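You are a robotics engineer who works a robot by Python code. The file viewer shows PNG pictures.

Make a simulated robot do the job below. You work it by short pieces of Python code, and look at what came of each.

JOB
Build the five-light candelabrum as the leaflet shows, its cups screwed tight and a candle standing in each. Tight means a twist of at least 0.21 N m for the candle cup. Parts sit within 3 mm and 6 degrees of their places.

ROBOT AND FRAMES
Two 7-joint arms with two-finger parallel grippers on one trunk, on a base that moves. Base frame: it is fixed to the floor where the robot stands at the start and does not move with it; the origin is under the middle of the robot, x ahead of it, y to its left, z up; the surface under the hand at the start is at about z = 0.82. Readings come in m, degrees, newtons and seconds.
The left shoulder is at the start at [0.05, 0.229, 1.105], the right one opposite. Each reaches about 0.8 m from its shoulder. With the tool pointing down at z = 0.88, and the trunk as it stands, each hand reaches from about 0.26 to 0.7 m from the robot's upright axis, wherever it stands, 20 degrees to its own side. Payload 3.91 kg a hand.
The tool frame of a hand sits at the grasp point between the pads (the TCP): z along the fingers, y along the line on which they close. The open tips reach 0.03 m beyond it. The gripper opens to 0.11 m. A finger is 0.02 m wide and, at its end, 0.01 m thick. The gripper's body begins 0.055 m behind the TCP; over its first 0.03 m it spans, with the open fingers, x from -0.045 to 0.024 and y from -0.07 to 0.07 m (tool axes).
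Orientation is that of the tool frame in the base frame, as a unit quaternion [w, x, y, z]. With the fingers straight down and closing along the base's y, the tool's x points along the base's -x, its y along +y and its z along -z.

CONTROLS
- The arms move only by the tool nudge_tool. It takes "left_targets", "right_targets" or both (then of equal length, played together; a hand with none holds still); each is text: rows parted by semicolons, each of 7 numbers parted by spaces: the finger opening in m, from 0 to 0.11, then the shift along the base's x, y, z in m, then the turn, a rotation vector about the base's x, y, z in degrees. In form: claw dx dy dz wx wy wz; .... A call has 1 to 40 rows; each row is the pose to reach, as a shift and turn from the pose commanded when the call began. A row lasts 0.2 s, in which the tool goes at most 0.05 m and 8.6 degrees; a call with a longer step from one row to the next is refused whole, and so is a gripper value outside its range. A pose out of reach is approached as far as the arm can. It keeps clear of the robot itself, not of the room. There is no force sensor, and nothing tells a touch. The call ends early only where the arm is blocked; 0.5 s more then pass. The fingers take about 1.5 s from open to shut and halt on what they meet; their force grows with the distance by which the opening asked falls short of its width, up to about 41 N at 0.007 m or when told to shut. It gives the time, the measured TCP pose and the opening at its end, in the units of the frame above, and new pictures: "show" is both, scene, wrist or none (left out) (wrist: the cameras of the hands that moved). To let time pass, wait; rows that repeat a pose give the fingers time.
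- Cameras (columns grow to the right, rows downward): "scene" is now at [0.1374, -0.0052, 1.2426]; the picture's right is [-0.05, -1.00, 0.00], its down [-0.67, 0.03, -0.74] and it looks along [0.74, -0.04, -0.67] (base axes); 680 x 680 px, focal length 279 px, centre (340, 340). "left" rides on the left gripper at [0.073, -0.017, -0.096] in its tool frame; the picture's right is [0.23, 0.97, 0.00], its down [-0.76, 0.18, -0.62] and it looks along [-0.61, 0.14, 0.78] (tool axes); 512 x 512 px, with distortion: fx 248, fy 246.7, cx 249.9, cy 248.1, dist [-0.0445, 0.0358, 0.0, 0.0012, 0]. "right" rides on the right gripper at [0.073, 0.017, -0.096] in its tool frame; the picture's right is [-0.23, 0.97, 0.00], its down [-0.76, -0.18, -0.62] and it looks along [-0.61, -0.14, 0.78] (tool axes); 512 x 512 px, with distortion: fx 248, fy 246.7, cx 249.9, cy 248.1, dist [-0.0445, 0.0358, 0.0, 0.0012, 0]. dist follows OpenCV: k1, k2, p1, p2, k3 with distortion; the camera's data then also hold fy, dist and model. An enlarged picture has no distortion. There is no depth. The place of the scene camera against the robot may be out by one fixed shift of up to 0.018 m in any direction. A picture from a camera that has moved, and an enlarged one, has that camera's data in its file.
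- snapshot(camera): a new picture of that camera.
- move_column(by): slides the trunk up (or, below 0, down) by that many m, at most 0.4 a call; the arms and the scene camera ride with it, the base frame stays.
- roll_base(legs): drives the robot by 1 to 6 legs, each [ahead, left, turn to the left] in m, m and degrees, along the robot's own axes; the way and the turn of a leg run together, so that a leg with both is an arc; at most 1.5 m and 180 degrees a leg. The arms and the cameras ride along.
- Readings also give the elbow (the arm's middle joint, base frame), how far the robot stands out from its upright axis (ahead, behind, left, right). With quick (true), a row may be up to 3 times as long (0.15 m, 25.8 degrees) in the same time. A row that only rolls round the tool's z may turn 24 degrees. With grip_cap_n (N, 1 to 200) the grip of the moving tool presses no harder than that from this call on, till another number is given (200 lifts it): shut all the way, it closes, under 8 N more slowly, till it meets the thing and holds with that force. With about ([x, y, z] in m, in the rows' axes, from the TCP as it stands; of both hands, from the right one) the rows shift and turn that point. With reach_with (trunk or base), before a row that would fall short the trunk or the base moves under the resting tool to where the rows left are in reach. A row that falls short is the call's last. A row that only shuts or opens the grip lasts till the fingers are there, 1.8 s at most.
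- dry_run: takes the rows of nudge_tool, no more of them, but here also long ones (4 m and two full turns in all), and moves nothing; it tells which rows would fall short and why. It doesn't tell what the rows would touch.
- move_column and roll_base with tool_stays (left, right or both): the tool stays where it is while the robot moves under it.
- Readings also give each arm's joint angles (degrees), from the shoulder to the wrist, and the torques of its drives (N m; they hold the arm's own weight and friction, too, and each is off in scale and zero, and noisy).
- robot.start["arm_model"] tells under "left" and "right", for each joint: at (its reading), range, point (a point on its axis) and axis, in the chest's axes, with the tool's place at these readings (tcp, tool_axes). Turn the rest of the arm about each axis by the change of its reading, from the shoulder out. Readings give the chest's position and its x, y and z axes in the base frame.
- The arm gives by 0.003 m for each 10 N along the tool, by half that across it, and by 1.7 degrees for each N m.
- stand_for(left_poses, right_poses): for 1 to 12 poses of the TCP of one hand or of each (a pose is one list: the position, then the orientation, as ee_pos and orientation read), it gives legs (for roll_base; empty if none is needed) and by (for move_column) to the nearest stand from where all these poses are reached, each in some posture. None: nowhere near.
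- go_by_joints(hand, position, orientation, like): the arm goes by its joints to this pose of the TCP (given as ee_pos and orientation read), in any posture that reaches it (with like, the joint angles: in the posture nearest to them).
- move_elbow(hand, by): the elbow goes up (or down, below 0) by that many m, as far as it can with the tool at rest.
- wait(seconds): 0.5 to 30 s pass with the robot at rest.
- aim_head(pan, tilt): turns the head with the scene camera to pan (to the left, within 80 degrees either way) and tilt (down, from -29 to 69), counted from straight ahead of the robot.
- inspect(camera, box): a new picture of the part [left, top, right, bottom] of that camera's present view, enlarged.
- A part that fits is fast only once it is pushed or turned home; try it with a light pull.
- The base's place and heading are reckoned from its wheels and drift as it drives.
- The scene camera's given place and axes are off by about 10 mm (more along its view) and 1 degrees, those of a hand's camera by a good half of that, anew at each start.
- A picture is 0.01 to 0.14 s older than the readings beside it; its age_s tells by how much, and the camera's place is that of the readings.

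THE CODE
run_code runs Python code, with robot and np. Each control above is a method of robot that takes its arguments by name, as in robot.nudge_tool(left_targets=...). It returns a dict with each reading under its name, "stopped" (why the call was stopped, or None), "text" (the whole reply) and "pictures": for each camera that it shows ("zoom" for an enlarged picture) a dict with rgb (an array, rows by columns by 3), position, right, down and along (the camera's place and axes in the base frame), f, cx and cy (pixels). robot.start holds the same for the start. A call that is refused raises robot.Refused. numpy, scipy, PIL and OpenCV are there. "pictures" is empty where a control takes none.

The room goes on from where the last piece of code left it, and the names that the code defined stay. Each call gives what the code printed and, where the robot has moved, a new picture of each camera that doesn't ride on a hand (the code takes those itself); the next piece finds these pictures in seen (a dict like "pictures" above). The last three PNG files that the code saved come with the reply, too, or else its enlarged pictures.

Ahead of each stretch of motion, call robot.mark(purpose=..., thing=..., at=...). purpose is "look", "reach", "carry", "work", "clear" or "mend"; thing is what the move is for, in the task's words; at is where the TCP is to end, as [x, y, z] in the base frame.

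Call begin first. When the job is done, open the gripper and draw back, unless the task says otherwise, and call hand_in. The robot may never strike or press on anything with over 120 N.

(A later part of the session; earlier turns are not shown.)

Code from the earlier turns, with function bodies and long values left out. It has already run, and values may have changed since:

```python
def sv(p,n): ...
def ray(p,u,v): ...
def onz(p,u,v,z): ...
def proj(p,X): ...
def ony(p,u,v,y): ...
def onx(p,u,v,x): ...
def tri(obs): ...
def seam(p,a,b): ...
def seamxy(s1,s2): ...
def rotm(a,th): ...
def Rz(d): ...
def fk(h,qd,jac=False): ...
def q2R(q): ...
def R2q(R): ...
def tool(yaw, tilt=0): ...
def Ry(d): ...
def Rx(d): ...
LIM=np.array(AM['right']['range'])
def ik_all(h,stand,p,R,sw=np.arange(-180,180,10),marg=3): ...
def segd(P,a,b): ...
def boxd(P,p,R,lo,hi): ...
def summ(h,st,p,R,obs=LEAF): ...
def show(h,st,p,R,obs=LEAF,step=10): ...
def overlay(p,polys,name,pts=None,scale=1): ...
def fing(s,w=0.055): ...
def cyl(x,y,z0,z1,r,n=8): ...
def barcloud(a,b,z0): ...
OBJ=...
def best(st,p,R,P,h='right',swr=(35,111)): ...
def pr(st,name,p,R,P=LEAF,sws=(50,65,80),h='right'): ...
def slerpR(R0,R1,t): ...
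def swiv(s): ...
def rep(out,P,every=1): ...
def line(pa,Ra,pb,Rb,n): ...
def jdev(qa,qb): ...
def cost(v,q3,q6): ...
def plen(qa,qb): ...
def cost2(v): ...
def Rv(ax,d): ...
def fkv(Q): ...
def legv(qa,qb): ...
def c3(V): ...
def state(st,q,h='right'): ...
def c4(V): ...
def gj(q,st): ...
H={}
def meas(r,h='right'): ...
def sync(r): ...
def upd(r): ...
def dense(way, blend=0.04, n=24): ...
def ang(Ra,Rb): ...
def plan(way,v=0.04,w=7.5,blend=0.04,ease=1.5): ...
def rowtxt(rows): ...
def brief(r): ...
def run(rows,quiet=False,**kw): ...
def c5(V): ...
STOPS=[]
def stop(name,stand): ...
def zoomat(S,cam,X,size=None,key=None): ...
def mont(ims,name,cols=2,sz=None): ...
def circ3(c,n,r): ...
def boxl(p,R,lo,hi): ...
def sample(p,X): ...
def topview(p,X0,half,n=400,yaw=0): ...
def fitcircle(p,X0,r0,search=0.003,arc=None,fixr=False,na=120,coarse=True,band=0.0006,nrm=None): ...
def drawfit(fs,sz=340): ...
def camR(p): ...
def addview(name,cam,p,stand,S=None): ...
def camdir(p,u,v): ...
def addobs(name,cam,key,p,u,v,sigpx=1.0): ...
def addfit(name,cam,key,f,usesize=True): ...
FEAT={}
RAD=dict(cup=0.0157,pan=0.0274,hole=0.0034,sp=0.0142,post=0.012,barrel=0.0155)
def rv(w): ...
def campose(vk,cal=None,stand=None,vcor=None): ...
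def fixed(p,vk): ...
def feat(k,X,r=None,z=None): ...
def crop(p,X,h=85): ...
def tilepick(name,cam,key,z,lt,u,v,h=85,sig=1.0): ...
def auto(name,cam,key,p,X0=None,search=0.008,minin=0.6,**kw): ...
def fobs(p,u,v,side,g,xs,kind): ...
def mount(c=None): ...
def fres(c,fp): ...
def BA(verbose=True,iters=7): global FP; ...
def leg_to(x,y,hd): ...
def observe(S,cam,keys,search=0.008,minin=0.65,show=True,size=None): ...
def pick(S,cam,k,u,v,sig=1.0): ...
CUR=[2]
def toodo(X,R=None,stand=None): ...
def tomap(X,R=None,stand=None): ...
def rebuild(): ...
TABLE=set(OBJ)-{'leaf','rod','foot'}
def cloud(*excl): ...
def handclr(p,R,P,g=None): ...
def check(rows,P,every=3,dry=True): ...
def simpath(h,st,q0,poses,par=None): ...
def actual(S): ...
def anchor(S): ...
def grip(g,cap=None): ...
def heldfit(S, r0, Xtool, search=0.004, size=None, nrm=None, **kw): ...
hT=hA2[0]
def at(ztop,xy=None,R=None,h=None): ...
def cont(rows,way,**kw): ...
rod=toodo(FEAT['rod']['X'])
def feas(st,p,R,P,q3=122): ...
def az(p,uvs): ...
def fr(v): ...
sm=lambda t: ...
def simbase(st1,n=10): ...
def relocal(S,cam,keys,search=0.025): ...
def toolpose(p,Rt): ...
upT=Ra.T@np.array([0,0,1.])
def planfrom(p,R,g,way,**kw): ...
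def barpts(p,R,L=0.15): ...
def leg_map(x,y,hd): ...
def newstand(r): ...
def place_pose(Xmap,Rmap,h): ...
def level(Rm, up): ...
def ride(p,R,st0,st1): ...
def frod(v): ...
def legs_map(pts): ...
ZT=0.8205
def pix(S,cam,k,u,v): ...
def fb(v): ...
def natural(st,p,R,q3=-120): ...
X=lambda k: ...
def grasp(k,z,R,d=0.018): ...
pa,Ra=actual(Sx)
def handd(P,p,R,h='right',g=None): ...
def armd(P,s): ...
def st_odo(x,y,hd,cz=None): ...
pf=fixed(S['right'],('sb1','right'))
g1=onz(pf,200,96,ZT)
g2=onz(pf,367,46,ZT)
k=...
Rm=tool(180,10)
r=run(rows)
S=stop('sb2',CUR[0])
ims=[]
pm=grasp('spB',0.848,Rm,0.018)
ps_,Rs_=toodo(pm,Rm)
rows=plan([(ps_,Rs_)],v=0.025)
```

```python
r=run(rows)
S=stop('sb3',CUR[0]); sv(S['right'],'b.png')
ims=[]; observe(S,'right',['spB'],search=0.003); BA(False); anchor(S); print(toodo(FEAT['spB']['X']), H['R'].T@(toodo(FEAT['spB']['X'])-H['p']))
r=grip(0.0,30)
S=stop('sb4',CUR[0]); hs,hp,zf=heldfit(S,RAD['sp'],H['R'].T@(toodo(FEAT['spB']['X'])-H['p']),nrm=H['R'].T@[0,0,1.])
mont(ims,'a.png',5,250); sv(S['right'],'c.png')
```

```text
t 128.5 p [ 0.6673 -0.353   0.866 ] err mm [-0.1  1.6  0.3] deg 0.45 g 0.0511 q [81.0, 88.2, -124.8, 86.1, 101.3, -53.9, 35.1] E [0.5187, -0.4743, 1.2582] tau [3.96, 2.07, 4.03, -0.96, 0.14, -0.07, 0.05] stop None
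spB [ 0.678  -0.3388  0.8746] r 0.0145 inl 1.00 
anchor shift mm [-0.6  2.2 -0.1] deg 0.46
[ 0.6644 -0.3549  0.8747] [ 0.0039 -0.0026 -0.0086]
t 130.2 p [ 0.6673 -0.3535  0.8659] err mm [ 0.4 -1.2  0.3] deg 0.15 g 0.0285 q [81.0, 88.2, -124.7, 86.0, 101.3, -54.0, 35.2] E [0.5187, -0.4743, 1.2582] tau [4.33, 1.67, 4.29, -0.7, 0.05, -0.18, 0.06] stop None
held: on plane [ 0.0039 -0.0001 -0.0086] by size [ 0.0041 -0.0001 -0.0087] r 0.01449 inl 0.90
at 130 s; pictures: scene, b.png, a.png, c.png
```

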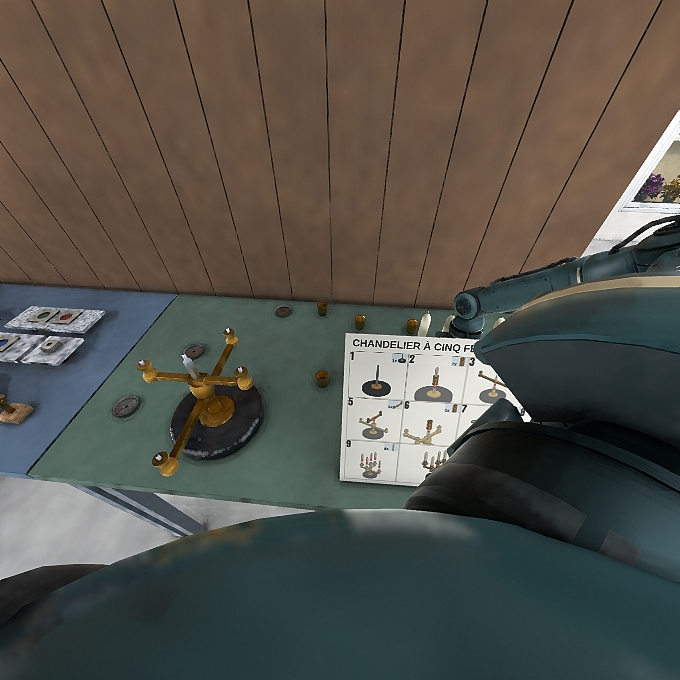

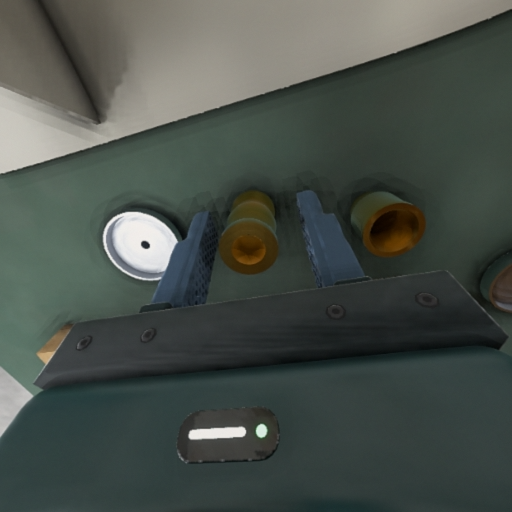

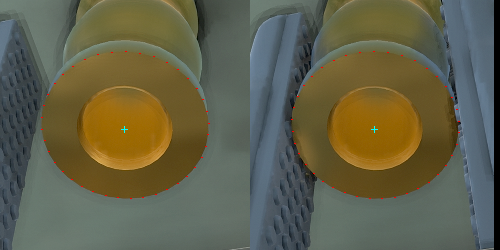

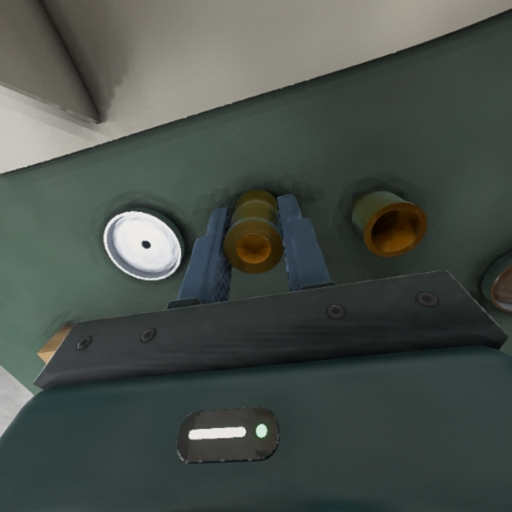

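```python
hT=(hs+hp)/2; Ra=actual(S)[1]; upT=Ra.T@[0,0,1.]; print(hT,upT)
OBJ.pop('spB',None); TABLE.discard('spB')
print(LIM)
rod=FEAT['rod']['X']
for yaw in (180,165,150,200,225):
    Rm=level(tool(yaw,10),upT)
    ph,Rh=place_pose([rod[0],rod[1],1.0413+0.054+0.004],Rm,hT); pe,_=place_pose([rod[0],rod[1],1.029],Rm,hT)
    rows=plan([(H['p']+[0.012,0,0.14],None,None,0.04),(H['p']+[0.03,0.04,0.27],None,None,0.06),(np.r_[toodo([0.66,-0.08,0])[:2],1.15],slerpR(H['R'],Rh,.4),None,0.1),(ph+[0,0,0.03],Rh,None,0.03),(ph,Rh)],v=0.045)
    r2=cont(rows,[(pe,)],v=0.02)
    print(yaw,len(rows)); o=simpath('right',H['st'],H['q'],[(p,R) for p,R,g in r2]); rep([o[len(rows)-1],o[-1]],cloud('rod'))
```

```text
Traceback (most recent call last):
  File "code118", line 1, in <module>
    hT=(hs+hp)/2; Ra=actual(S)[1]; upT=Ra.T@[0,0,1.]; print(hT,upT)
                     ~~~~~~^^^
  File "code49", line 4, in actual
    pos,R=campose((S['name'],'right')); t,M=mount(); Rt=R@M.T
          ~~~~~~~^^^^^^^^^^^^^^^^^^^^^
  File "code37", line 25, in campose
    V=VIEW[vk]; c=CAL[V['cam']] if cal is None else cal
      ~~~~^^^^
KeyError: ('sb4', 'right')
at 130 s; pictures: none, as the robot has not moved
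```

```python
observe(S,'right',['cup5','pan5'],search=0.003); BA(False); anchor(S)
hT=(hs+hp)/2; Ra=actual(S)[1]; upT=Ra.T@[0,0,1.]; print(hT,upT)
OBJ.pop('spB',None); TABLE.discard('spB')
print(LIM)
rod=FEAT['rod']['X']
for yaw in (180,165,150,200,225):
    Rm=level(tool(yaw,10),upT)
    ph,Rh=place_pose([rod[0],rod[1],1.0413+0.054+0.004],Rm,hT); pe,_=place_pose([rod[0],rod[1],1.029],Rm,hT)
    rows=plan([(H['p']+[0.012,0,0.14],None,None,0.04),(H['p']+[0.03,0.04,0.27],None,None,0.06),(np.r_[toodo([0.66,-0.08,0])[:2],1.15],slerpR(H['R'],Rh,.4),None,0.1),(ph+[0,0,0.03],Rh,None,0.03),(ph,Rh)],v=0.045)
    r2=cont(rows,[(pe,)],v=0.02)
    print(yaw,len(rows)); o=simpath('right',H['st'],H['q'],[(p,R) for p,R,g in r2]); rep([o[len(rows)-1],o[-1]],cloud('rod'))
```

```text
cup5 [ 0.6924 -0.2626  0.8557] r 0.0160 inl 0.98 
pan5 [ 0.6852 -0.4217  0.8287] r 0.0280 inl 1.00 
pan5h [ 0.6856 -0.4223  0.8218] r 0.0035 inl 1.00 
anchor shift mm [ 0.2 -0.8 -0.2] deg 0.08
[ 0.004  -0.0001 -0.0086] [ 0.17    0.0031 -0.9854]
[[ -66.  170.]
 [ -23.  147.]
 [-147.  147.]
 [   2.  144.]
 [-164.  164.]
 [-115.  115.]
 [-172.  172.]]
180 20
0 [0.533 0.194 1.09 ] [94, 16, -96, 68, 105, -86, 94] E [ 0.56 -0.11  1.29] sw 84 arm 0.153 hand 0.081 err 0.000
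1 [0.533 0.194 1.02 ] [88, 15, -99, 66, 102, -79, 92] E [ 0.56 -0.1   1.26] sw 82 arm 0.120 hand 0.010 err 0.000
165 20
0 [0.533 0.194 1.09 ] [94, 18, -95, 71, 104, -84, 110] E [ 0.57 -0.12  1.29] sw 84 arm 0.152 hand 0.081 err 0.000
1 [0.533 0.193 1.02 ] [87, 17, -99, 69, 100, -77, 109] E [ 0.56 -0.11  1.26] sw 83 arm 0.119 hand 0.010 err 0.000
150 20
0 [0.533 0.193 1.09 ] [94, 20, -95, 74, 102, -81, 126] E [ 0.57 -0.12  1.29] sw 84 arm 0.152 hand 0.081 err 0.000
1 [0.532 0.193 1.02 ] [87, 19, -98, 72, 98, -74, 125] E [ 0.57 -0.12  1.26] sw 83 arm 0.119 hand 0.010 err 0.000
200 20
0 [0.533 0.195 1.09 ] [94, 14, -96, 64, 105, -89, 73] E [ 0.55 -0.1   1.29] sw 83 arm 0.154 hand 0.081 err 0.000
1 [0.533 0.195 1.02 ] [88, 13, -101, 62, 103, -82, 72] E [ 0.55 -0.09  1.26] sw 81 arm 0.123 hand 0.010 err 0.000
225 20
0 [0.532 0.196 1.09 ] [94, 11, -97, 61, 104, -93, 48] E [ 0.55 -0.08  1.29] sw 82 arm 0.157 hand 0.081 err 0.000
1 [0.532 0.196 1.02 ] [89, 9, -103, 59, 103, -85, 47] E [ 0.54 -0.08  1.26] sw 79 arm 0.128 hand 0.010 err 0.000
at 130 s; pictures: 540_zoom.png, 541_zoom.png
```

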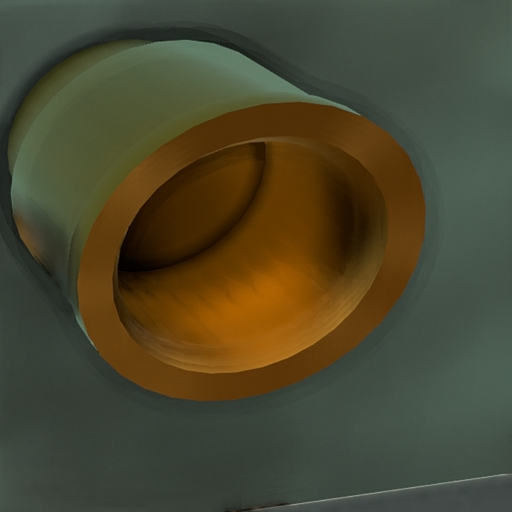

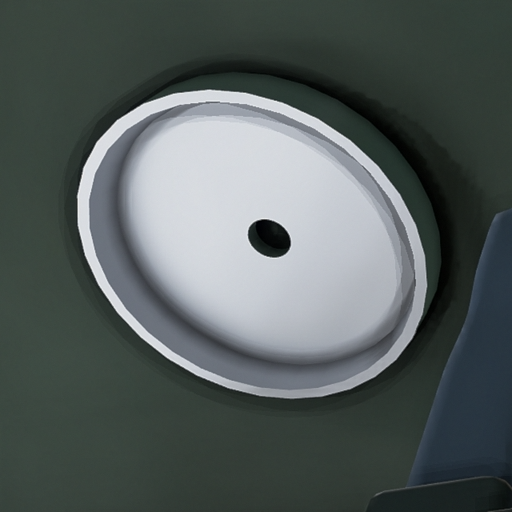

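```python
Rm=level(tool(180,10),upT)
ph,Rh=place_pose([rod[0],rod[1],1.0413+0.054+0.005],Rm,hT); pe,_=place_pose([rod[0],rod[1],1.029],Rm,hT)
rows=plan([(H['p']+[0.012,0,0.14],None,None,0.04),(H['p']+[0.035,0.05,0.25],None,None,0.06),(np.r_[toodo([0.66,-0.06,0])[:2],1.14],Rh,None,0.1),(ph+[0,-0.01,0.035],Rh,None,0.03),(ph,Rh)],v=0.045)
o=check(rows,cloud(),2,dry=False)
robot.mark(purpose='carry',thing='second baluster spacer',at=[float(v) for v in pe])
r=run(rows)
S=stop('sb5',CUR[0]); sv(S['right'],'b.png'); ims=[]
hs,hp,zf=heldfit(S,RAD['sp'],hT,nrm=upT)
observe(S,'right',['n1','f1','n2','f2','pan1','pan2','cup1'],search=0.004)
observe(S,'scene',['n1','f1','n2','f2','rod'])
mont(ims,'a.png',5,250)
```

```text
0 [ 0.668 -0.353  0.879] [81, 90, -121, 87, 100, -57, 36] E [ 0.51 -0.48  1.26] sw 57 arm 0.047 hand 0.023 err 0.000
2 [ 0.675 -0.353  0.962] [85, 98, -109, 94, 96, -74, 37] E [ 0.48 -0.51  1.27] sw 72 arm 0.085 hand 0.037 err 0.000
4 [ 0.687 -0.335  1.045] [91, 99, -98, 96, 96, -90, 41] E [ 0.48 -0.51  1.27] sw 85 arm 0.130 hand 0.073 err 0.000
6 [ 0.696 -0.283  1.111] [95, 92, -91, 96, 98, -101, 49] E [ 0.5  -0.48  1.27] sw 93 arm 0.144 hand 0.118 err 0.000
8 [ 0.68  -0.2    1.127] [96, 82, -90, 99, 101, -101, 62] E [ 0.54 -0.45  1.28] sw 93 arm 0.144 hand 0.105 err 0.000
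10 [ 0.66  -0.116  1.134] [97, 70, -90, 98, 103, -99, 73] E [ 0.57 -0.39  1.29] sw 92 arm 0.150 hand 0.087 err 0.000
12 [ 0.632 -0.033  1.137] [98, 58, -91, 96, 104, -96, 82] E [ 0.59 -0.33  1.3 ] sw 90 arm 0.156 hand 0.079 err 0.000
14 [0.597 0.046 1.133] [98, 44, -93, 91, 105, -93, 90] E [ 0.6  -0.25  1.3 ] sw 88 arm 0.162 hand 0.115 err 0.000
16 [0.561 0.124 1.129] [98, 30, -94, 81, 106, -90, 95] E [ 0.59 -0.18  1.31] sw 85 arm 0.166 hand 0.081 err 0.000
18 [0.533 0.19  1.105] [95, 17, -96, 69, 106, -87, 94] E [ 0.56 -0.11  1.3 ] sw 83 arm 0.160 hand 0.031 err 0.000
19 [0.533 0.194 1.091] [94, 16, -96, 68, 105, -86, 94] E [ 0.56 -0.11  1.29] sw 83 arm 0.155 hand 0.018 err 0.000
min arm 0.047 (row 0) hand 0.018 (row 19)
t 134.6 p [0.5331 0.1924 1.0911] err mm [ 0.3 -1.8 -0. ] deg 0.14 g 0.0285 q [91.2, 16.4, -91.5, 68.0, 101.3, -88.3, 94.5] E [0.5648, -0.1103, 1.2778] tau [16.62, 0.4, 6.18, -0.14, 0.15, 0.1, 0.05] stop None
held: on plane [ 0.004  -0.0001 -0.0086] by size [ 0.004  -0.0001 -0.0087] r 0.01448 inl 0.89
n1 out
pan1 [0.5336 0.4435 0.8288] r 0.0271 inl 0.57 REJ
pan1h [0.533  0.4448 0.8219] r 0.0035 inl 1.00 
pan2 [0.7198 0.3651 0.827 ] r 0.0273 inl 0.55 REJ
pan2h [0.7211 0.3663 0.8201] r 0.0035 inl 1.00 
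cup1 [ 0.6444 -0.0157  0.8558] r 0.0160 inl 1.00
at 135 s; pictures: scene, b.png, a.png
```

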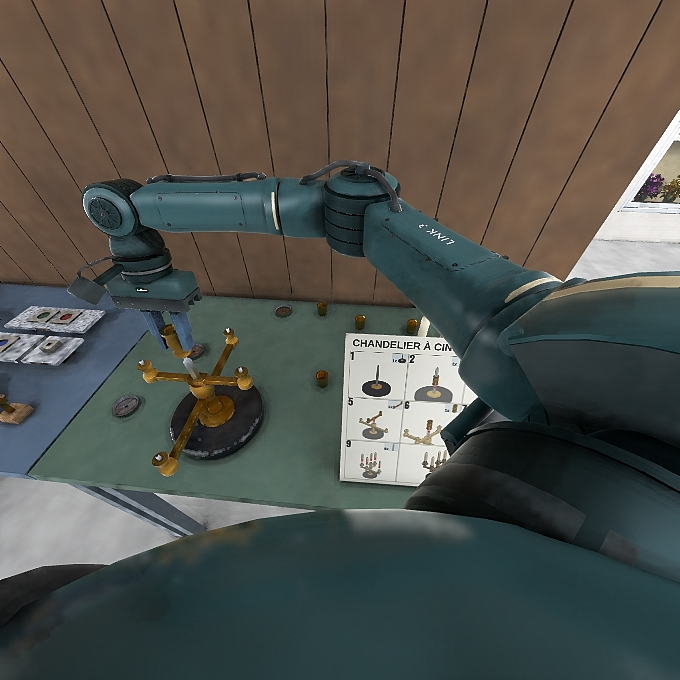

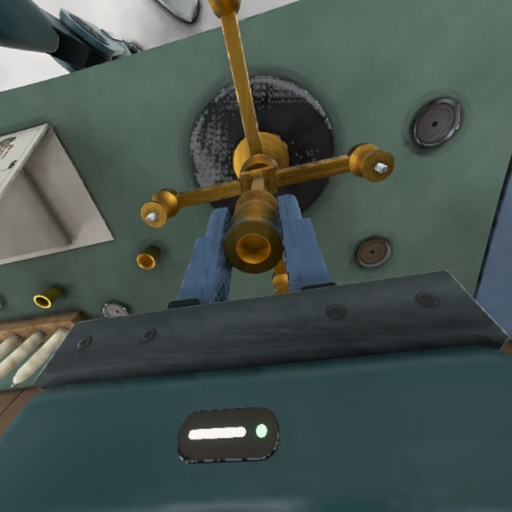

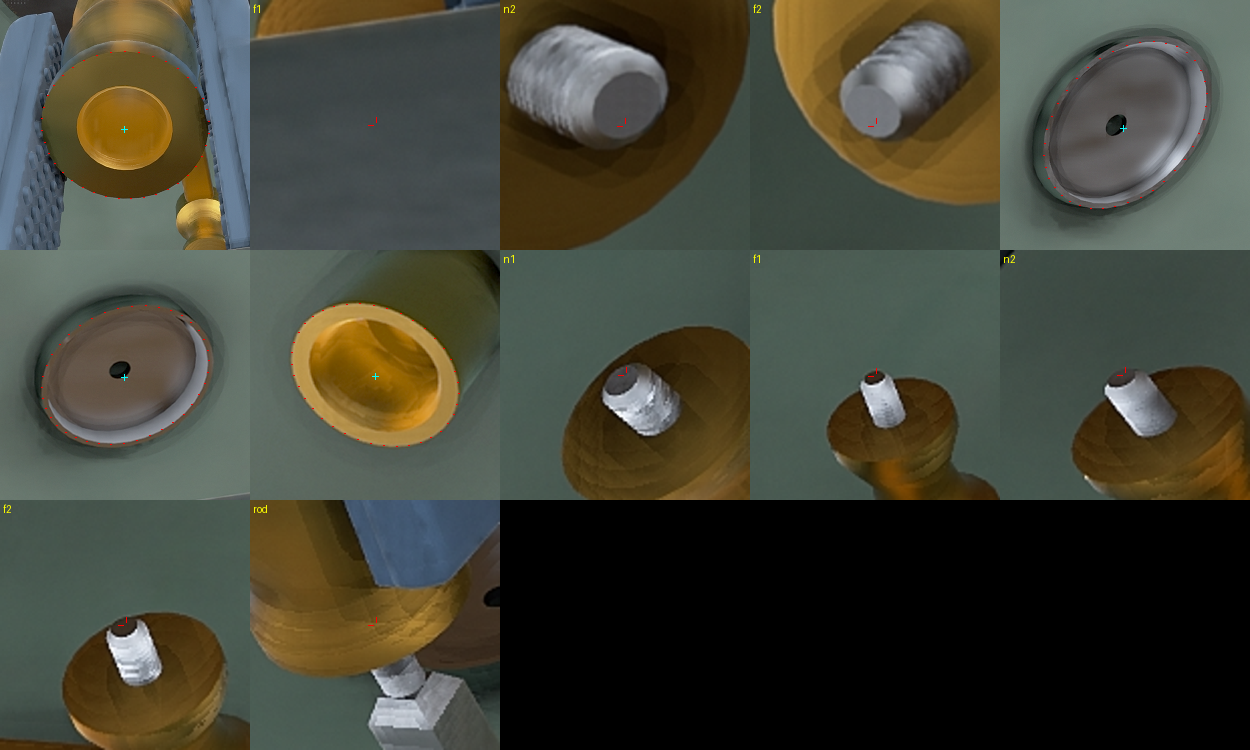

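```python
pick(S,'right','n2',627,105,2); pick(S,'right','f2',873,112,2)
for k,u,v in [('n1',621,381),('f1',874,378),('n2',1122,377),('f2',125,628)]: pick(S,'scene',k,u,v)
BA(); anchor(S)
for k in ['n1','f1','n2','f2','rod']: print(k,FEAT[k]['X'])
pa,Ra=actual(S); print('top',pa+Ra@hT,'bottom',pa+Ra@(hT-0.054*upT),'up',Ra@upT)
```

```text
chi2 158 n 214 fp [ 0.0007  0.0098  0.0289 -0.0017] fchi 8.3
right [-1.   2.2 -6.8] [ 0.71 -0.8  -0.53] +- [0.2 0.3 0.5] [0.03 0.03 0.04]
scene [  9.7   3.3 -12.7] [-0.29 -0.06 -0.02] +- [0.6 0.7 0.6] [0.05 0.05 0.04]
stand {7: [-2.07, 19.89, 2.21], 8: [1.43, 14.29, 1.51]} view [(('sb5', 'right'), [0.47, -0.09, -0.14, -0.07, 0.02, 0.01]), (('sb5', 'scene'), [0.22, 0.02, -0.18, -0.02, -0.01, 0.0])]
z {'cand': (0.9731, 0.001), 'cup': (0.8557, 0.0006), 'hole': (0.8228, 0.0006), 'pan': (0.8287, 0.0006), 'plate': (0.8225, 0.0008), 'stud': (0.8707, 0.0006)} r {'barrel': 0.01605, 'cup': 0.01596, 'disc': 0.0991, 'hole': 0.00351, 'pan': 0.02797, 'sp': 0.01447}
worst [(('s1', 'right'), 'leafTR', 2.2, 5.9), (('s1', 'right'), 'cand3', 1.9, 2.5), (('s1', 'right'), 'cand2', 1.8, 2.5), (('R0', 'scene'), 'cand5', 1.3, 1.8)]
anchor shift mm [ 0.3 -0.9 -0.8] deg 0.14
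n1 [0.3787 0.2075 0.9658]
f1 [0.6787 0.208  0.9654]
n2 [0.528  0.3022 1.0139]
f2 [0.5294 0.1125 1.0139]
rod [0.5287 0.2077 1.0414]
top [0.5296 0.2069 1.0995] bottom [0.5296 0.2069 1.0455] up [ 0.0003 -0.0002  1.    ]
at 135 s; pictures: none, as the robot has not moved
```

```python
rod=FEAT['rod']['X']; Rm=level(Ra,upT)
def atz(z): return place_pose([rod[0],rod[1],z],Rm,hT)
p1,R1=atz(1.0413+0.054+0.001); p2,_=atz(1.075); p3,_=atz(1.034); p4,_=atz(1.0288)
rows=plan([(p1,R1,None,0.002),(p2,R1)],v=0.006,ease=1)
rows=cont(rows,[(p3,)],v=0.011,ease=1); rows=cont(rows,[(p4,)],v=0.004,ease=1)
print(len(rows))
r=run(rows,grip_cap_n=14)
S=stop('sb6',CUR[0]); sv(S['right'],'b.png'); ims=[]
hs,hp,zf=heldfit(S,RAD['sp'],hT,nrm=upT)
observe(S,'right',['n2','f2','rod','cup1'],search=0.004)
z=zoomat({'scene':fixed(S['scene'],('sb5','scene')),'z':{}},'scene',[0.529,0.208,0.99],size=113); sv(z,'c.png')
mont(ims,'a.png',5,250)
```

```text
14
t 137.6 p [0.5335 0.1946 1.0212] err mm [1.3 0.5 1.6] deg 0.07 g 0.0287 q [86.3, 15.5, -95.6, 66.5, 99.2, -81.7, 93.0] E [0.5604, -0.1042, 1.2465] tau [14.46, -0.92, 5.39, -0.4, 0.14, 0.15, 0.0] stop None
held: on plane [ 0.0041 -0.0001 -0.0086] by size [ 0.0039 -0.0001 -0.0084] r 0.01444 inl 0.91
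cup1 [ 0.6471 -0.0162  0.8557] r 0.0160 inl 1.00
at 138 s; pictures: scene, b.png, c.png, a.png
```

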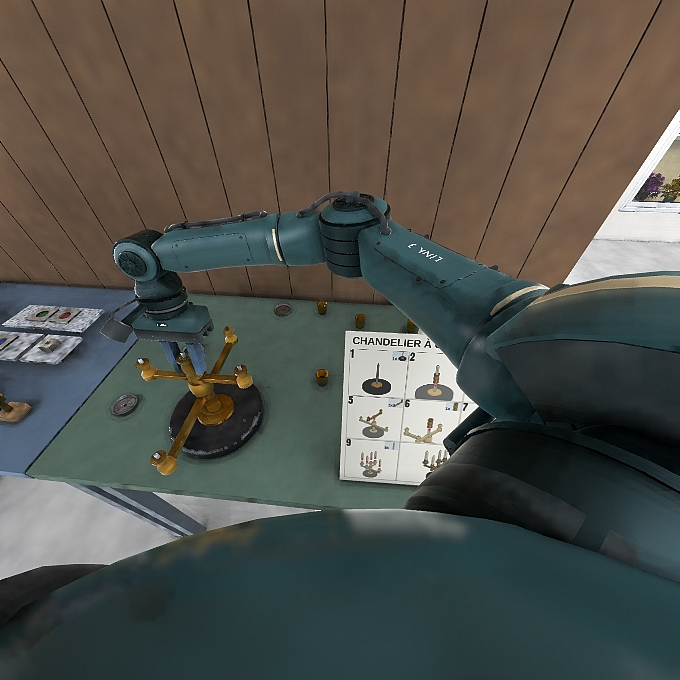

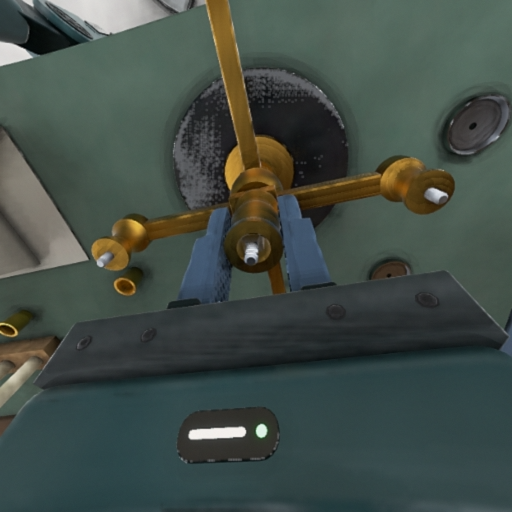

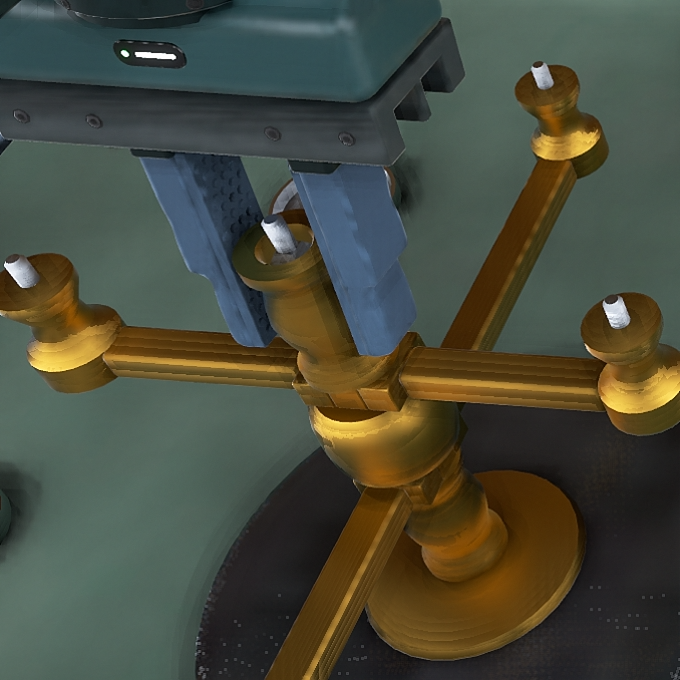

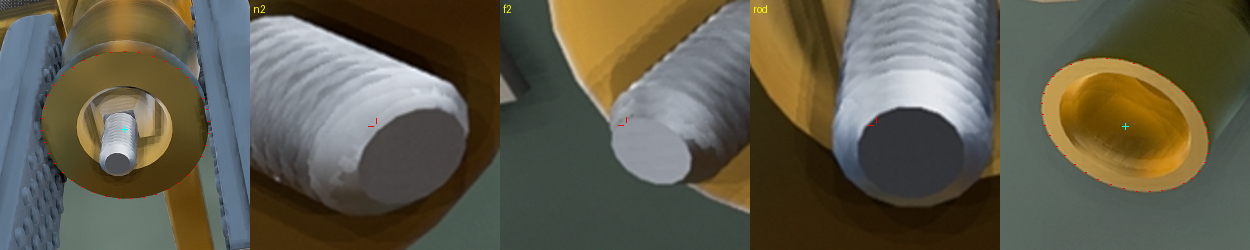

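```python
print(H['st'],STOPS[-2]['st'])
pick(S,'right','n2',412,157,3); pick(S,'right','f2',652,150,3); pick(S,'right','rod',910,152,3)
BA(); pa,Ra=actual(S); print('top',pa+Ra@hT,'bottom',pa+Ra@(hT-0.054*upT),'up',Ra@upT)
for k in ['n1','f1','n2','f2','rod']: print(k,FEAT[k]['X'])
```

```text
(0.1008, -0.122, 41.78960638083126, 1.2682) (0.101, -0.122, 41.785334158362666, 1.274)
chi2 163 n 218 fp [ 0.0007  0.0098  0.029  -0.002 ] fchi 7.8
right [-1.   2.2 -6.7] [ 0.72 -0.81 -0.51] +- [0.2 0.3 0.5] [0.03 0.03 0.04]
scene [  9.5   3.3 -12.7] [-0.29 -0.04 -0.01] +- [0.6 0.6 0.6] [0.05 0.05 0.04]
stand {7: [-1.93, 19.92, 2.21], 8: [1.26, 14.12, 1.52]} view [(('sb5', 'scene'), [0.31, 0.08, -0.13, -0.01, -0.01, -0.0]), (('sb6', 'right'), [-0.67, -0.61, -0.41, -0.0, 0.06, -0.02])]
z {'cand': (0.9729, 0.001), 'cup': (0.8556, 0.0006), 'hole': (0.8226, 0.0006), 'pan': (0.8286, 0.0006), 'plate': (0.8224, 0.0008), 'stud': (0.8705, 0.0006)} r {'barrel': 0.01605, 'cup': 0.01596, 'disc': 0.09912, 'hole': 0.00351, 'pan': 0.02797, 'sp': 0.01447}
worst [(('s1', 'right'), 'leafTR', 2.2, 6.0), (('s1', 'right'), 'cand3', 1.9, 2.5), (('s1', 'right'), 'cand2', 1.8, 2.5), (('R0', 'scene'), 'cand5', 1.2, 1.8)]
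top [0.5291 0.2086 1.0299] bottom [0.529  0.2086 0.9759] up [ 0.0006 -0.0009  1.    ]
n1 [0.3789 0.2077 0.9656]
f1 [0.6788 0.2081 0.9654]
n2 [0.5283 0.3024 1.0138]
f2 [0.5296 0.1127 1.0137]
rod [0.5288 0.2079 1.0413]
at 138 s; pictures: none, as the robot has not moved
```

```python
anchor(S)
Xf=lambda k:FEAT[k]['X']
OBJ['spBon']=cyl(*Xf('rod')[:2],0.975,1.03,0.0145,8)
print({k:(OBJ[k].min(0).round(3),OBJ[k].max(0).round(3)) for k in ('rack','arm1','arm2','stack','cand4')})
ZP=ZT+0.002+0.030
def pickway(k,Rm,z,g,hz=0.05):
    p,R=toodo(np.r_[Xf(k)[:2],z],Rm); return p,R
for k,yaws in (('pan4',(180,200,160)),('pan5',(90,120,135,150,210,225,240,270))):
  for yaw in yaws:
    p,R=toodo(np.r_[Xf(k+'h')[:2],ZP],tool(yaw,0))
    way=[(H['p']+[0,0,0.085],None,0.046,0.03)]
    if k=='pan5': way+=[(np.r_[toodo([0.68,-0.1,0])[:2],1.13],slerpR(H['R'],R,.5),0.06,0.1),(np.r_[p[:2],1.11],R,0.07,0.08)]
    else: way+=[(np.r_[toodo([0.68,0.0,0])[:2],1.08],slerpR(H['R'],R,.5),0.06,0.1),(p+[0,0,0.12],R,0.07,0.06)]
    rows=plan(way+[(p,R,0.07)])
    o=simpath('right',H['st'],H['q'],[(a,b) for a,b,g in rows]); P=cloud(k,'rod','spBon','stack','arm2')
    A=[armd(P,s) for s in o];B=[handclr(s['p'],s['R'],P,g[2]) for s,g in zip(o,rows)]
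    print(k,yaw,len(rows),o[-1]['q'].round().tolist(),'arm %.3f hand %.3f(%d) err %.3f'%(min(A),min(B),np.argmin(B),o[-1]['err']))
```

```text
anchor shift mm [0.6 1.  1.1] deg 0.06
{'rack': (array([ 0.755, -0.545,  0.845]), array([ 0.8  , -0.235,  0.845])), 'arm1': (array([0.365, 0.194, 0.915]), array([0.693, 0.222, 0.965])), 'arm2': (array([0.515, 0.099, 0.962]), array([0.543, 0.317, 1.012])), 'stack': (array([0.509, 0.188, 0.86 ]), array([0.549, 0.228, 0.963])), 'cand4': (array([ 0.765, -0.46 ,  0.82 ]), array([ 0.787, -0.438,  0.973]))}
pan4 180 18 [71.0, 61.0, -107.0, 68.0, 94.0, -56.0, 51.0] arm 0.065 hand 0.025(17) err 0.000
pan4 200 18 [71.0, 61.0, -106.0, 68.0, 94.0, -56.0, 31.0] arm 0.065 hand 0.024(17) err 0.000
pan4 160 18 [71.0, 61.0, -107.0, 68.0, 94.0, -56.0, 71.0] arm 0.065 hand 0.024(17) err 0.000
pan5 90 26 [98.0, 101.0, -141.0, 85.0, 92.0, -47.0, 118.0] arm 0.007 hand 0.015(25) err 0.000
pan5 120 26 [98.0, 101.0, -141.0, 85.0, 92.0, -47.0, 88.0] arm 0.007 hand 0.016(25) err 0.000
pan5 135 26 [98.0, 101.0, -141.0, 85.0, 92.0, -47.0, 73.0] arm 0.007 hand 0.021(24) err 0.000
pan5 150 26 [98.0, 101.0, -141.0, 85.0, 92.0, -47.0, 58.0] arm 0.007 hand 0.027(21) err 0.000
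pan5 210 26 [97.0, 101.0, -140.0, 85.0, 93.0, -47.0, -2.0] arm 0.008 hand 0.008(21) err 0.000
pan5 225 26 [97.0, 101.0, -140.0, 85.0, 93.0, -47.0, -17.0] arm 0.008 hand 0.017(21) err 0.000
pan5 240 26 [97.0, 100.0, -140.0, 85.0, 93.0, -47.0, -32.0] arm 0.008 hand 0.016(25) err 0.000
pan5 270 26 [96.0, 100.0, -140.0, 85.0, 93.0, -47.0, -62.0] arm 0.008 hand 0.015(25) err 0.000
at 138 s; pictures: none, as the robot has not moved
```

```python
P=cloud('pan5')
def tipgrasp(k,R,zt=0.0025):   # map frame: middle of the finger tips zt above the table, on the part's axis at mid wall
    c=np.r_[Xf(k)[:2],ZT+0.005]; z=R[:,2]; d=0.030-(0.005-zt)/(-z[2]); return c-d*z
p,R=toodo(tipgrasp('pan5h',tool(150,0)),tool(150,0))
for s in ik_all('right',H['st'],p,R,sw=np.arange(20,100,5)):
    if s['q'][2]<0 and s['q'][5]<0: print(int(s['sw']),s['q'].round().tolist(),s['E'].round(3),'%.3f'%armd(P,s))
for yaw in (110,120,135,150,165,180,200,225,240):
    out=[]
    for tl in (-10,0,10,15,20):
        Rm=tool(yaw,tl); p,R=toodo(tipgrasp('pan5h',Rm),Rm)
        ss=[s for s in ik_all('right',H['st'],p,R,sw=np.arange(20,100,3)) if -128<s['q'][2]<-90 and s['q'][5]<0]
        hc=min(handclr(p+[0,0,dz],R,P,0.068) for dz in (0,0.04,0.08,0.12,0.16))
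        out.append('%d: arm %s hand %.3f'%(tl,'%.3f..%.3f'%(min(armd(P,s) for s in ss),max(armd(P,s) for s in ss)) if ss else None,hc))
    print(yaw,' | '.join(out))
```

```text
20 [-39.0, 105.0, -32.0, 85.0, 132.0, -24.0, 41.0] [ 0.534 -0.447  1.311] 0.039
25 [-31.0, 102.0, -36.0, 85.0, 124.0, -27.0, 46.0] [ 0.525 -0.46   1.306] 0.036
30 [-19.0, 100.0, -44.0, 85.0, 117.0, -30.0, 50.0] [ 0.515 -0.472  1.299] 0.032
35 [-2.0, 97.0, -57.0, 85.0, 111.0, -33.0, 53.0] [ 0.506 -0.483  1.291] 0.028
40 [25.0, 96.0, -80.0, 85.0, 106.0, -36.0, 55.0] [ 0.496 -0.493  1.282] 0.024
45 [56.0, 96.0, -107.0, 85.0, 101.0, -39.0, 56.0] [ 0.485 -0.501  1.272] 0.019
50 [80.0, 98.0, -127.0, 85.0, 97.0, -43.0, 57.0] [ 0.475 -0.509  1.261] 0.014
55 [95.0, 100.0, -139.0, 85.0, 93.0, -46.0, 57.0] [ 0.465 -0.516  1.249] 0.009
110 -10: arm 0.010..0.013 hand 0.017 | 0: arm 0.014..0.020 hand 0.015 | 10: arm 0.021..0.027 hand 0.010 | 15: arm 0.023..0.026 hand 0.006 | 20: arm 0.025..0.025 hand 0.005
120 -10: arm 0.005..0.009 hand 0.019 | 0: arm 0.014..0.020 hand 0.017 | 10: arm 0.025..0.028 hand 0.014 | 15: arm 0.028..0.031 hand 0.004 | 20: arm None hand 0.000
135 -10: arm -0.001..0.005 hand 0.026 | 0: arm 0.014..0.020 hand 0.021 | 10: arm 0.030..0.033 hand 0.016 | 15: arm 0.033..0.033 hand 0.012 | 20: arm 0.025..0.025 hand 0.003
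150 -10: arm -0.005..0.002 hand 0.007 | 0: arm 0.014..0.020 hand 0.027 | 10: arm 0.034..0.034 hand 0.011 | 15: arm None hand 0.004 | 20: arm 0.017..0.017 hand -0.007
165 -10: arm -0.009..-0.001 hand 0.000 | 0: arm 0.014..0.020 hand 0.017 | 10: arm None hand 0.018 | 15: arm 0.027..0.027 hand 0.004 | 20: arm 0.016..0.016 hand -0.010
180 -10: arm -0.009..-0.002 hand 0.000 | 0: arm 0.014..0.020 hand 0.005 | 10: arm 0.036..0.036 hand 0.015 | 15: arm 0.029..0.029 hand 0.005 | 20: arm 0.019..0.019 hand -0.005
200 -10: arm -0.009..0.001 hand 0.000 | 0: arm 0.014..0.020 hand 0.007 | 10: arm None hand 0.019 | 15: arm 0.027..0.027 hand 0.005 | 20: arm 0.016..0.016 hand -0.009
225 -10: arm -0.005..0.005 hand 0.001 | 0: arm 0.014..0.020 hand 0.017 | 10: arm None hand 0.013 | 15: arm 0.033..0.033 hand 0.012 | 20: arm 0.023..0.023 hand 0.002
240 -10: arm 0.002..0.010 hand 0.019 | 0: arm 0.014..0.020 hand 0.017 | 10: arm 0.028..0.028 hand 0.016 | 15: arm None hand 0.007 | 20: arm 0.033..0.033 hand 0.000
at 138 s; pictures: none, as the robot has not moved
```

```python
robot.mark(purpose='clear',thing='second baluster spacer',at=[float(v) for v in H['p']+[0,0,0.07]])
r=grip(0.046,200)
Rm=tool(180,0); p,R=toodo(tipgrasp('pan4h',Rm,0.002),Rm)
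rows=plan([(H['p']+[0,0,0.075],None,0.046,0.025),(np.r_[toodo([0.67,0.02,0])[:2],1.075],slerpR(H['R'],R,.5),0.06,0.1),(p+[-0.005,0.01,0.12],R,0.07,0.06),(p+[0,0,0.035],R,0.07)],v=0.045)
o=check(rows,cloud('rod','spBon'),3,dry=False)
robot.mark(purpose='reach',thing='drip pan',at=[float(v) for v in p])
r=run(rows)
S=stop('p4a',CUR[0]); sv(S['right'],'b.png'); ims=[]
observe(S,'right',['pan4','cup5','cup1','cup3'],search=0.004)
observe(S,'scene',['n1','f1','n2','f2','rod'])
mont(ims,'a.png',5,250)
```

```text
t 138.4 p [0.5319 0.1953 1.0195] err mm [-0.9  0.2 -1.2] deg 0.13 g 0.0456 q [86.2, 15.5, -95.6, 66.5, 99.1, -81.6, 93.0] E [0.5604, -0.1042, 1.2465] tau [15.99, 0.08, 5.77, -0.05, 0.16, 0.07, 0.09] stop None
0 [0.533 0.195 1.035] [88, 16, -95, 67, 100, -83, 93] E [ 0.56 -0.11  1.25] sw 86 arm 0.116 hand 0.025 err 0.000
3 [0.577 0.132 1.089] [94, 29, -94, 78, 102, -88, 92] E [ 0.59 -0.17  1.29] sw 85 arm 0.145 hand 0.058 err 0.000
6 [0.65  0.024 1.072] [94, 47, -98, 87, 99, -86, 82] E [ 0.6  -0.27  1.28] sw 84 arm 0.142 hand 0.100 err 0.000
9 [ 0.711 -0.082  1.023] [91, 62, -102, 88, 93, -80, 69] E [ 0.59 -0.35  1.27] sw 81 arm 0.129 hand 0.067 err 0.000
12 [ 0.756 -0.168  0.941] [82, 68, -105, 80, 91, -68, 55] E [ 0.58 -0.38  1.24] sw 74 arm 0.103 hand 0.053 err 0.000
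14 [ 0.759 -0.175  0.887] [76, 65, -106, 74, 92, -60, 53] E [ 0.58 -0.37  1.23] sw 69 arm 0.080 hand 0.029 err 0.000
min arm 0.080 (row 14) hand 0.025 (row 0)
t 142.0 p [ 0.7587 -0.1763  0.8858] err mm [-0.6 -1.2 -1.7] deg 0.19 g 0.0697 q [73.6, 64.9, -103.3, 73.9, 91.1, -60.9, 52.6] E [0.5802, -0.3694, 1.2205] tau [10.9, 3.22, 4.91, -0.43, -0.1, -0.07, 0.13] stop None
pan4 [ 0.7674 -0.1552  0.8286] r 0.0279 inl 0.94 
pan4h [ 0.7678 -0.1552  0.8217] r 0.0035 inl 1.00 
cup5 [ 0.692  -0.2619  0.8556] r 0.0159 inl 0.77 
cup1 out
cup3 [ 0.8732 -0.1019  0.8556] r 0.0153 inl 0.37 REJ
at 142 s; pictures: scene, b.png, a.png
```

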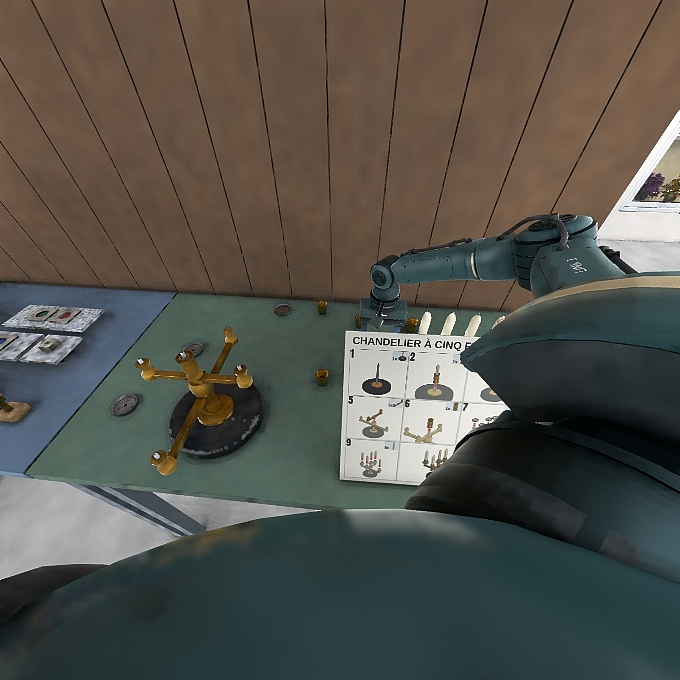

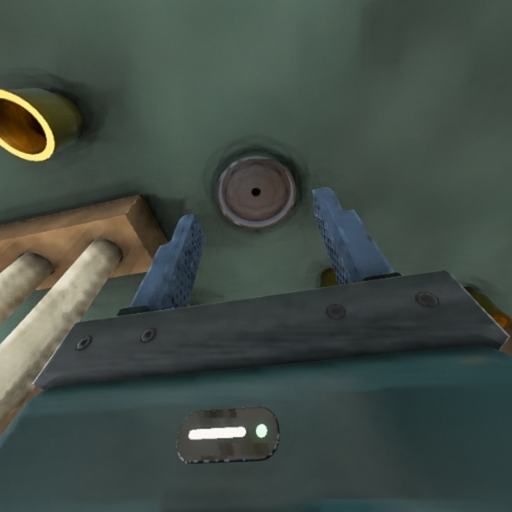

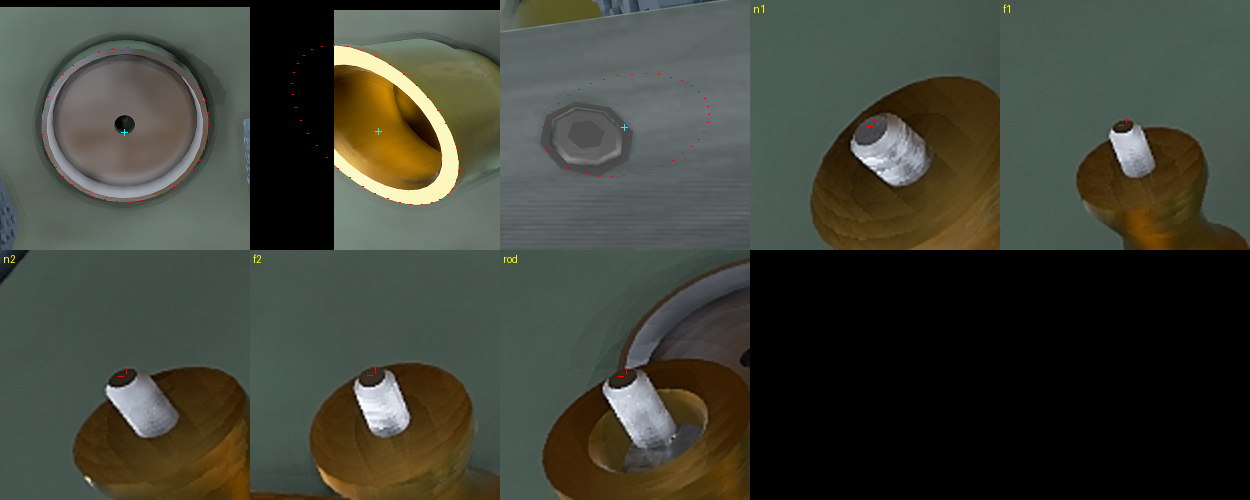

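```python
BA(False); anchor(S)
p,R=toodo(tipgrasp('pan4h',Rm,0.002),Rm); print(p)
r=run(plan([(p,R)],v=0.018,ease=1.2))
S=stop('p4b',CUR[0]); ims=[]; observe(S,'right',['pan4'],search=0.003); BA(False); anchor(S); pa,Ra=actual(S); print(pa,Ra.T@(Xf('pan4h')-pa))
sv(S['right'],'b.png'); mont(ims,'a.png',5,250)
```

```text
anchor shift mm [-0.6 -0.4 -1. ] deg 0.21
[ 0.7593 -0.1751  0.8525]
t 143.2 p [ 0.758  -0.1754  0.8515] err mm [-1.3 -0.3 -1. ] deg 0.33 g 0.0697 q [69.0, 61.6, -103.1, 68.9, 91.9, -56.9, 51.4] E [0.5816, -0.3568, 1.2043] tau [11.07, 3.8, 4.42, -0.36, -0.09, 0.01, 0.11] stop None
pan4 [ 0.7664 -0.1549  0.8285] r 0.0278 inl 0.96 
pan4h [ 0.767  -0.1551  0.8216] r 0.0035 inl 1.00 
anchor shift mm [-0.6 -0.1 -0.5] deg 0.31
[ 0.7674 -0.1554  0.852 ] [-0.0005  0.0001  0.0295]
at 143 s; pictures: scene, b.png, a.png
```

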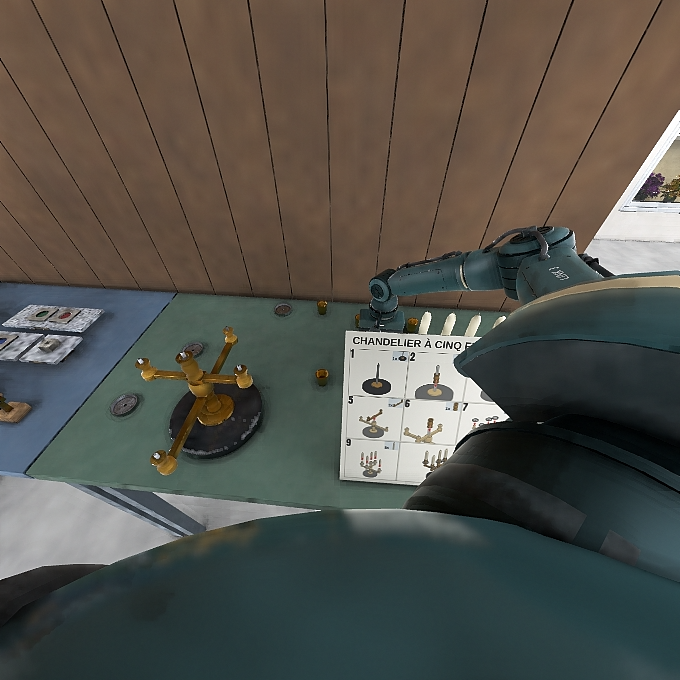

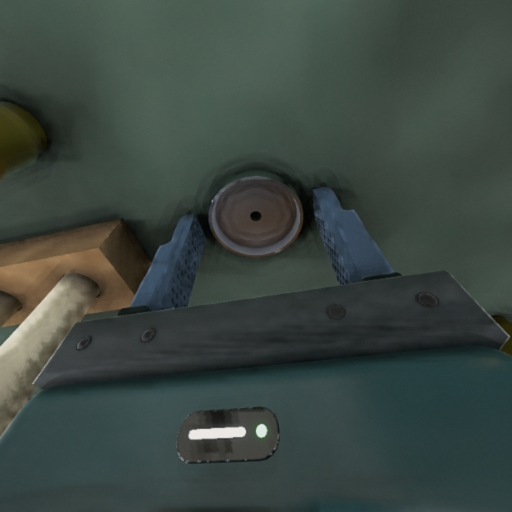

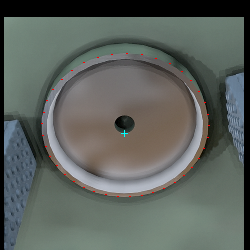

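```python
r=grip(0.0,15)
S=stop('p4c',CUR[0]); ims=[]
upT=Ra.T@[0,0,1.]; h0=Ra.T@(Xf('pan4h')-pa)
hs,hp,zf=heldfit(S,RAD['hole'],h0,search=0.003,nrm=upT); hT=hp
heldfit(S,RAD['pan'],h0+0.006*upT,search=0.002,nrm=upT)
mont(ims,'a.png',5,250)
OBJ.pop('pan4',None); TABLE.discard('pan4')
def panpose(k,gap,Rm): # pan's underside gap above the stud tip
    return place_pose(Xf(k)+[0,0,gap+0.0021],Rm,hT)
for yaw in (180,210):
    Rm=level(tool(yaw,0),upT); ph,Rh=panpose('n1',0.0035,Rm)
    rows=plan([(H['p']+[-0.005,0.01,0.10],None,None,0.05),(np.r_[toodo([0.64,0.0,0])[:2],1.06],slerpR(H['R'],Rh,.4),None,0.08),(np.r_[toodo([0.45,0.04,0])[:2],1.07],slerpR(H['R'],Rh,.8),None,0.08),(ph+[0,-0.01,0.04],Rh,None,0.03),(ph,Rh)],v=0.045)
    o=check(rows,cloud(),3,dry=False)
```

```text
t 145.1 p [ 0.758  -0.1753  0.8515] err mm [-0.7 -0.1 -0.5] deg 0.14 g 0.0557 q [69.0, 61.6, -103.1, 69.0, 91.9, -56.9, 51.5] E [0.5816, -0.3568, 1.2043] tau [10.78, 3.63, 4.51, -0.66, 0.0, 0.03, 0.05] stop None
held: on plane [-0.0006 -0.0001  0.0295] by size [0.0004 0.0001 0.0278] r 0.00356 inl 1.00
held: on plane [-0.0006 -0.0001  0.0235] by size [-0.0008 -0.0001  0.0239] r 0.02788 inl 0.87
0 [ 0.758 -0.174  0.865] [71, 63, -103, 71, 91, -59, 52] E [ 0.58 -0.36  1.21] sw 69 arm 0.067 hand 0.042 err 0.000
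3 [ 0.73  -0.136  0.973] [83, 68, -100, 88, 88, -73, 64] E [ 0.58 -0.38  1.25] sw 79 arm 0.111 hand 0.072 err 0.000
6 [ 0.66  -0.05   1.035] [90, 61, -97, 99, 89, -82, 82] E [ 0.59 -0.34  1.26] sw 85 arm 0.127 hand 0.062 err 0.000
9 [0.55  0.004 1.064] [93, 52, -96, 113, 90, -86, 105] E [ 0.6  -0.29  1.28] sw 86 arm 0.136 hand 0.051 err 0.000
12 [0.44  0.061 1.063] [93, 34, -96, 117, 90, -85, 127] E [ 0.59 -0.2   1.28] sw 85 arm 0.141 hand 0.076 err 0.000
15 [0.386 0.174 1.042] [90, 10, -97, 94, 90, -83, 127] E [ 0.54 -0.08  1.27] sw 84 arm 0.131 hand 0.048 err 0.000
17 [0.379 0.198 1.001] [86, 5, -100, 86, 87, -80, 125] E [ 0.53 -0.06  1.25] sw 84 arm 0.114 hand 0.005 err 0.000
min arm 0.067 (row 0) hand 0.005 (row 17)
0 [ 0.758 -0.174  0.865] [71, 63, -103, 71, 91, -59, 52] E [ 0.58 -0.36  1.21] sw 69 arm 0.067 hand 0.042 err 0.000
3 [ 0.73  -0.136  0.973] [83, 68, -100, 88, 88, -73, 61] E [ 0.58 -0.38  1.25] sw 79 arm 0.111 hand 0.072 err 0.000
6 [ 0.66  -0.05   1.035] [90, 61, -97, 99, 89, -82, 73] E [ 0.59 -0.34  1.26] sw 85 arm 0.127 hand 0.051 err 0.000
9 [0.551 0.004 1.064] [93, 52, -96, 113, 90, -86, 87] E [ 0.6  -0.29  1.28] sw 86 arm 0.136 hand 0.051 err 0.000
12 [0.44  0.061 1.063] [93, 34, -96, 117, 90, -85, 102] E [ 0.59 -0.2   1.28] sw 85 arm 0.141 hand 0.078 err 0.000
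15 [0.386 0.174 1.042] [90, 10, -97, 94, 90, -83, 98] E [ 0.54 -0.08  1.27] sw 84 arm 0.131 hand 0.048 err 0.000
17 [0.379 0.198 1.001] [86, 5, -100, 87, 87, -80, 95] E [ 0.53 -0.06  1.25] sw 84 arm 0.114 hand 0.005 err 0.000
min arm 0.067 (row 0) hand 0.005 (row 17)
at 145 s; pictures: scene, a.png
```

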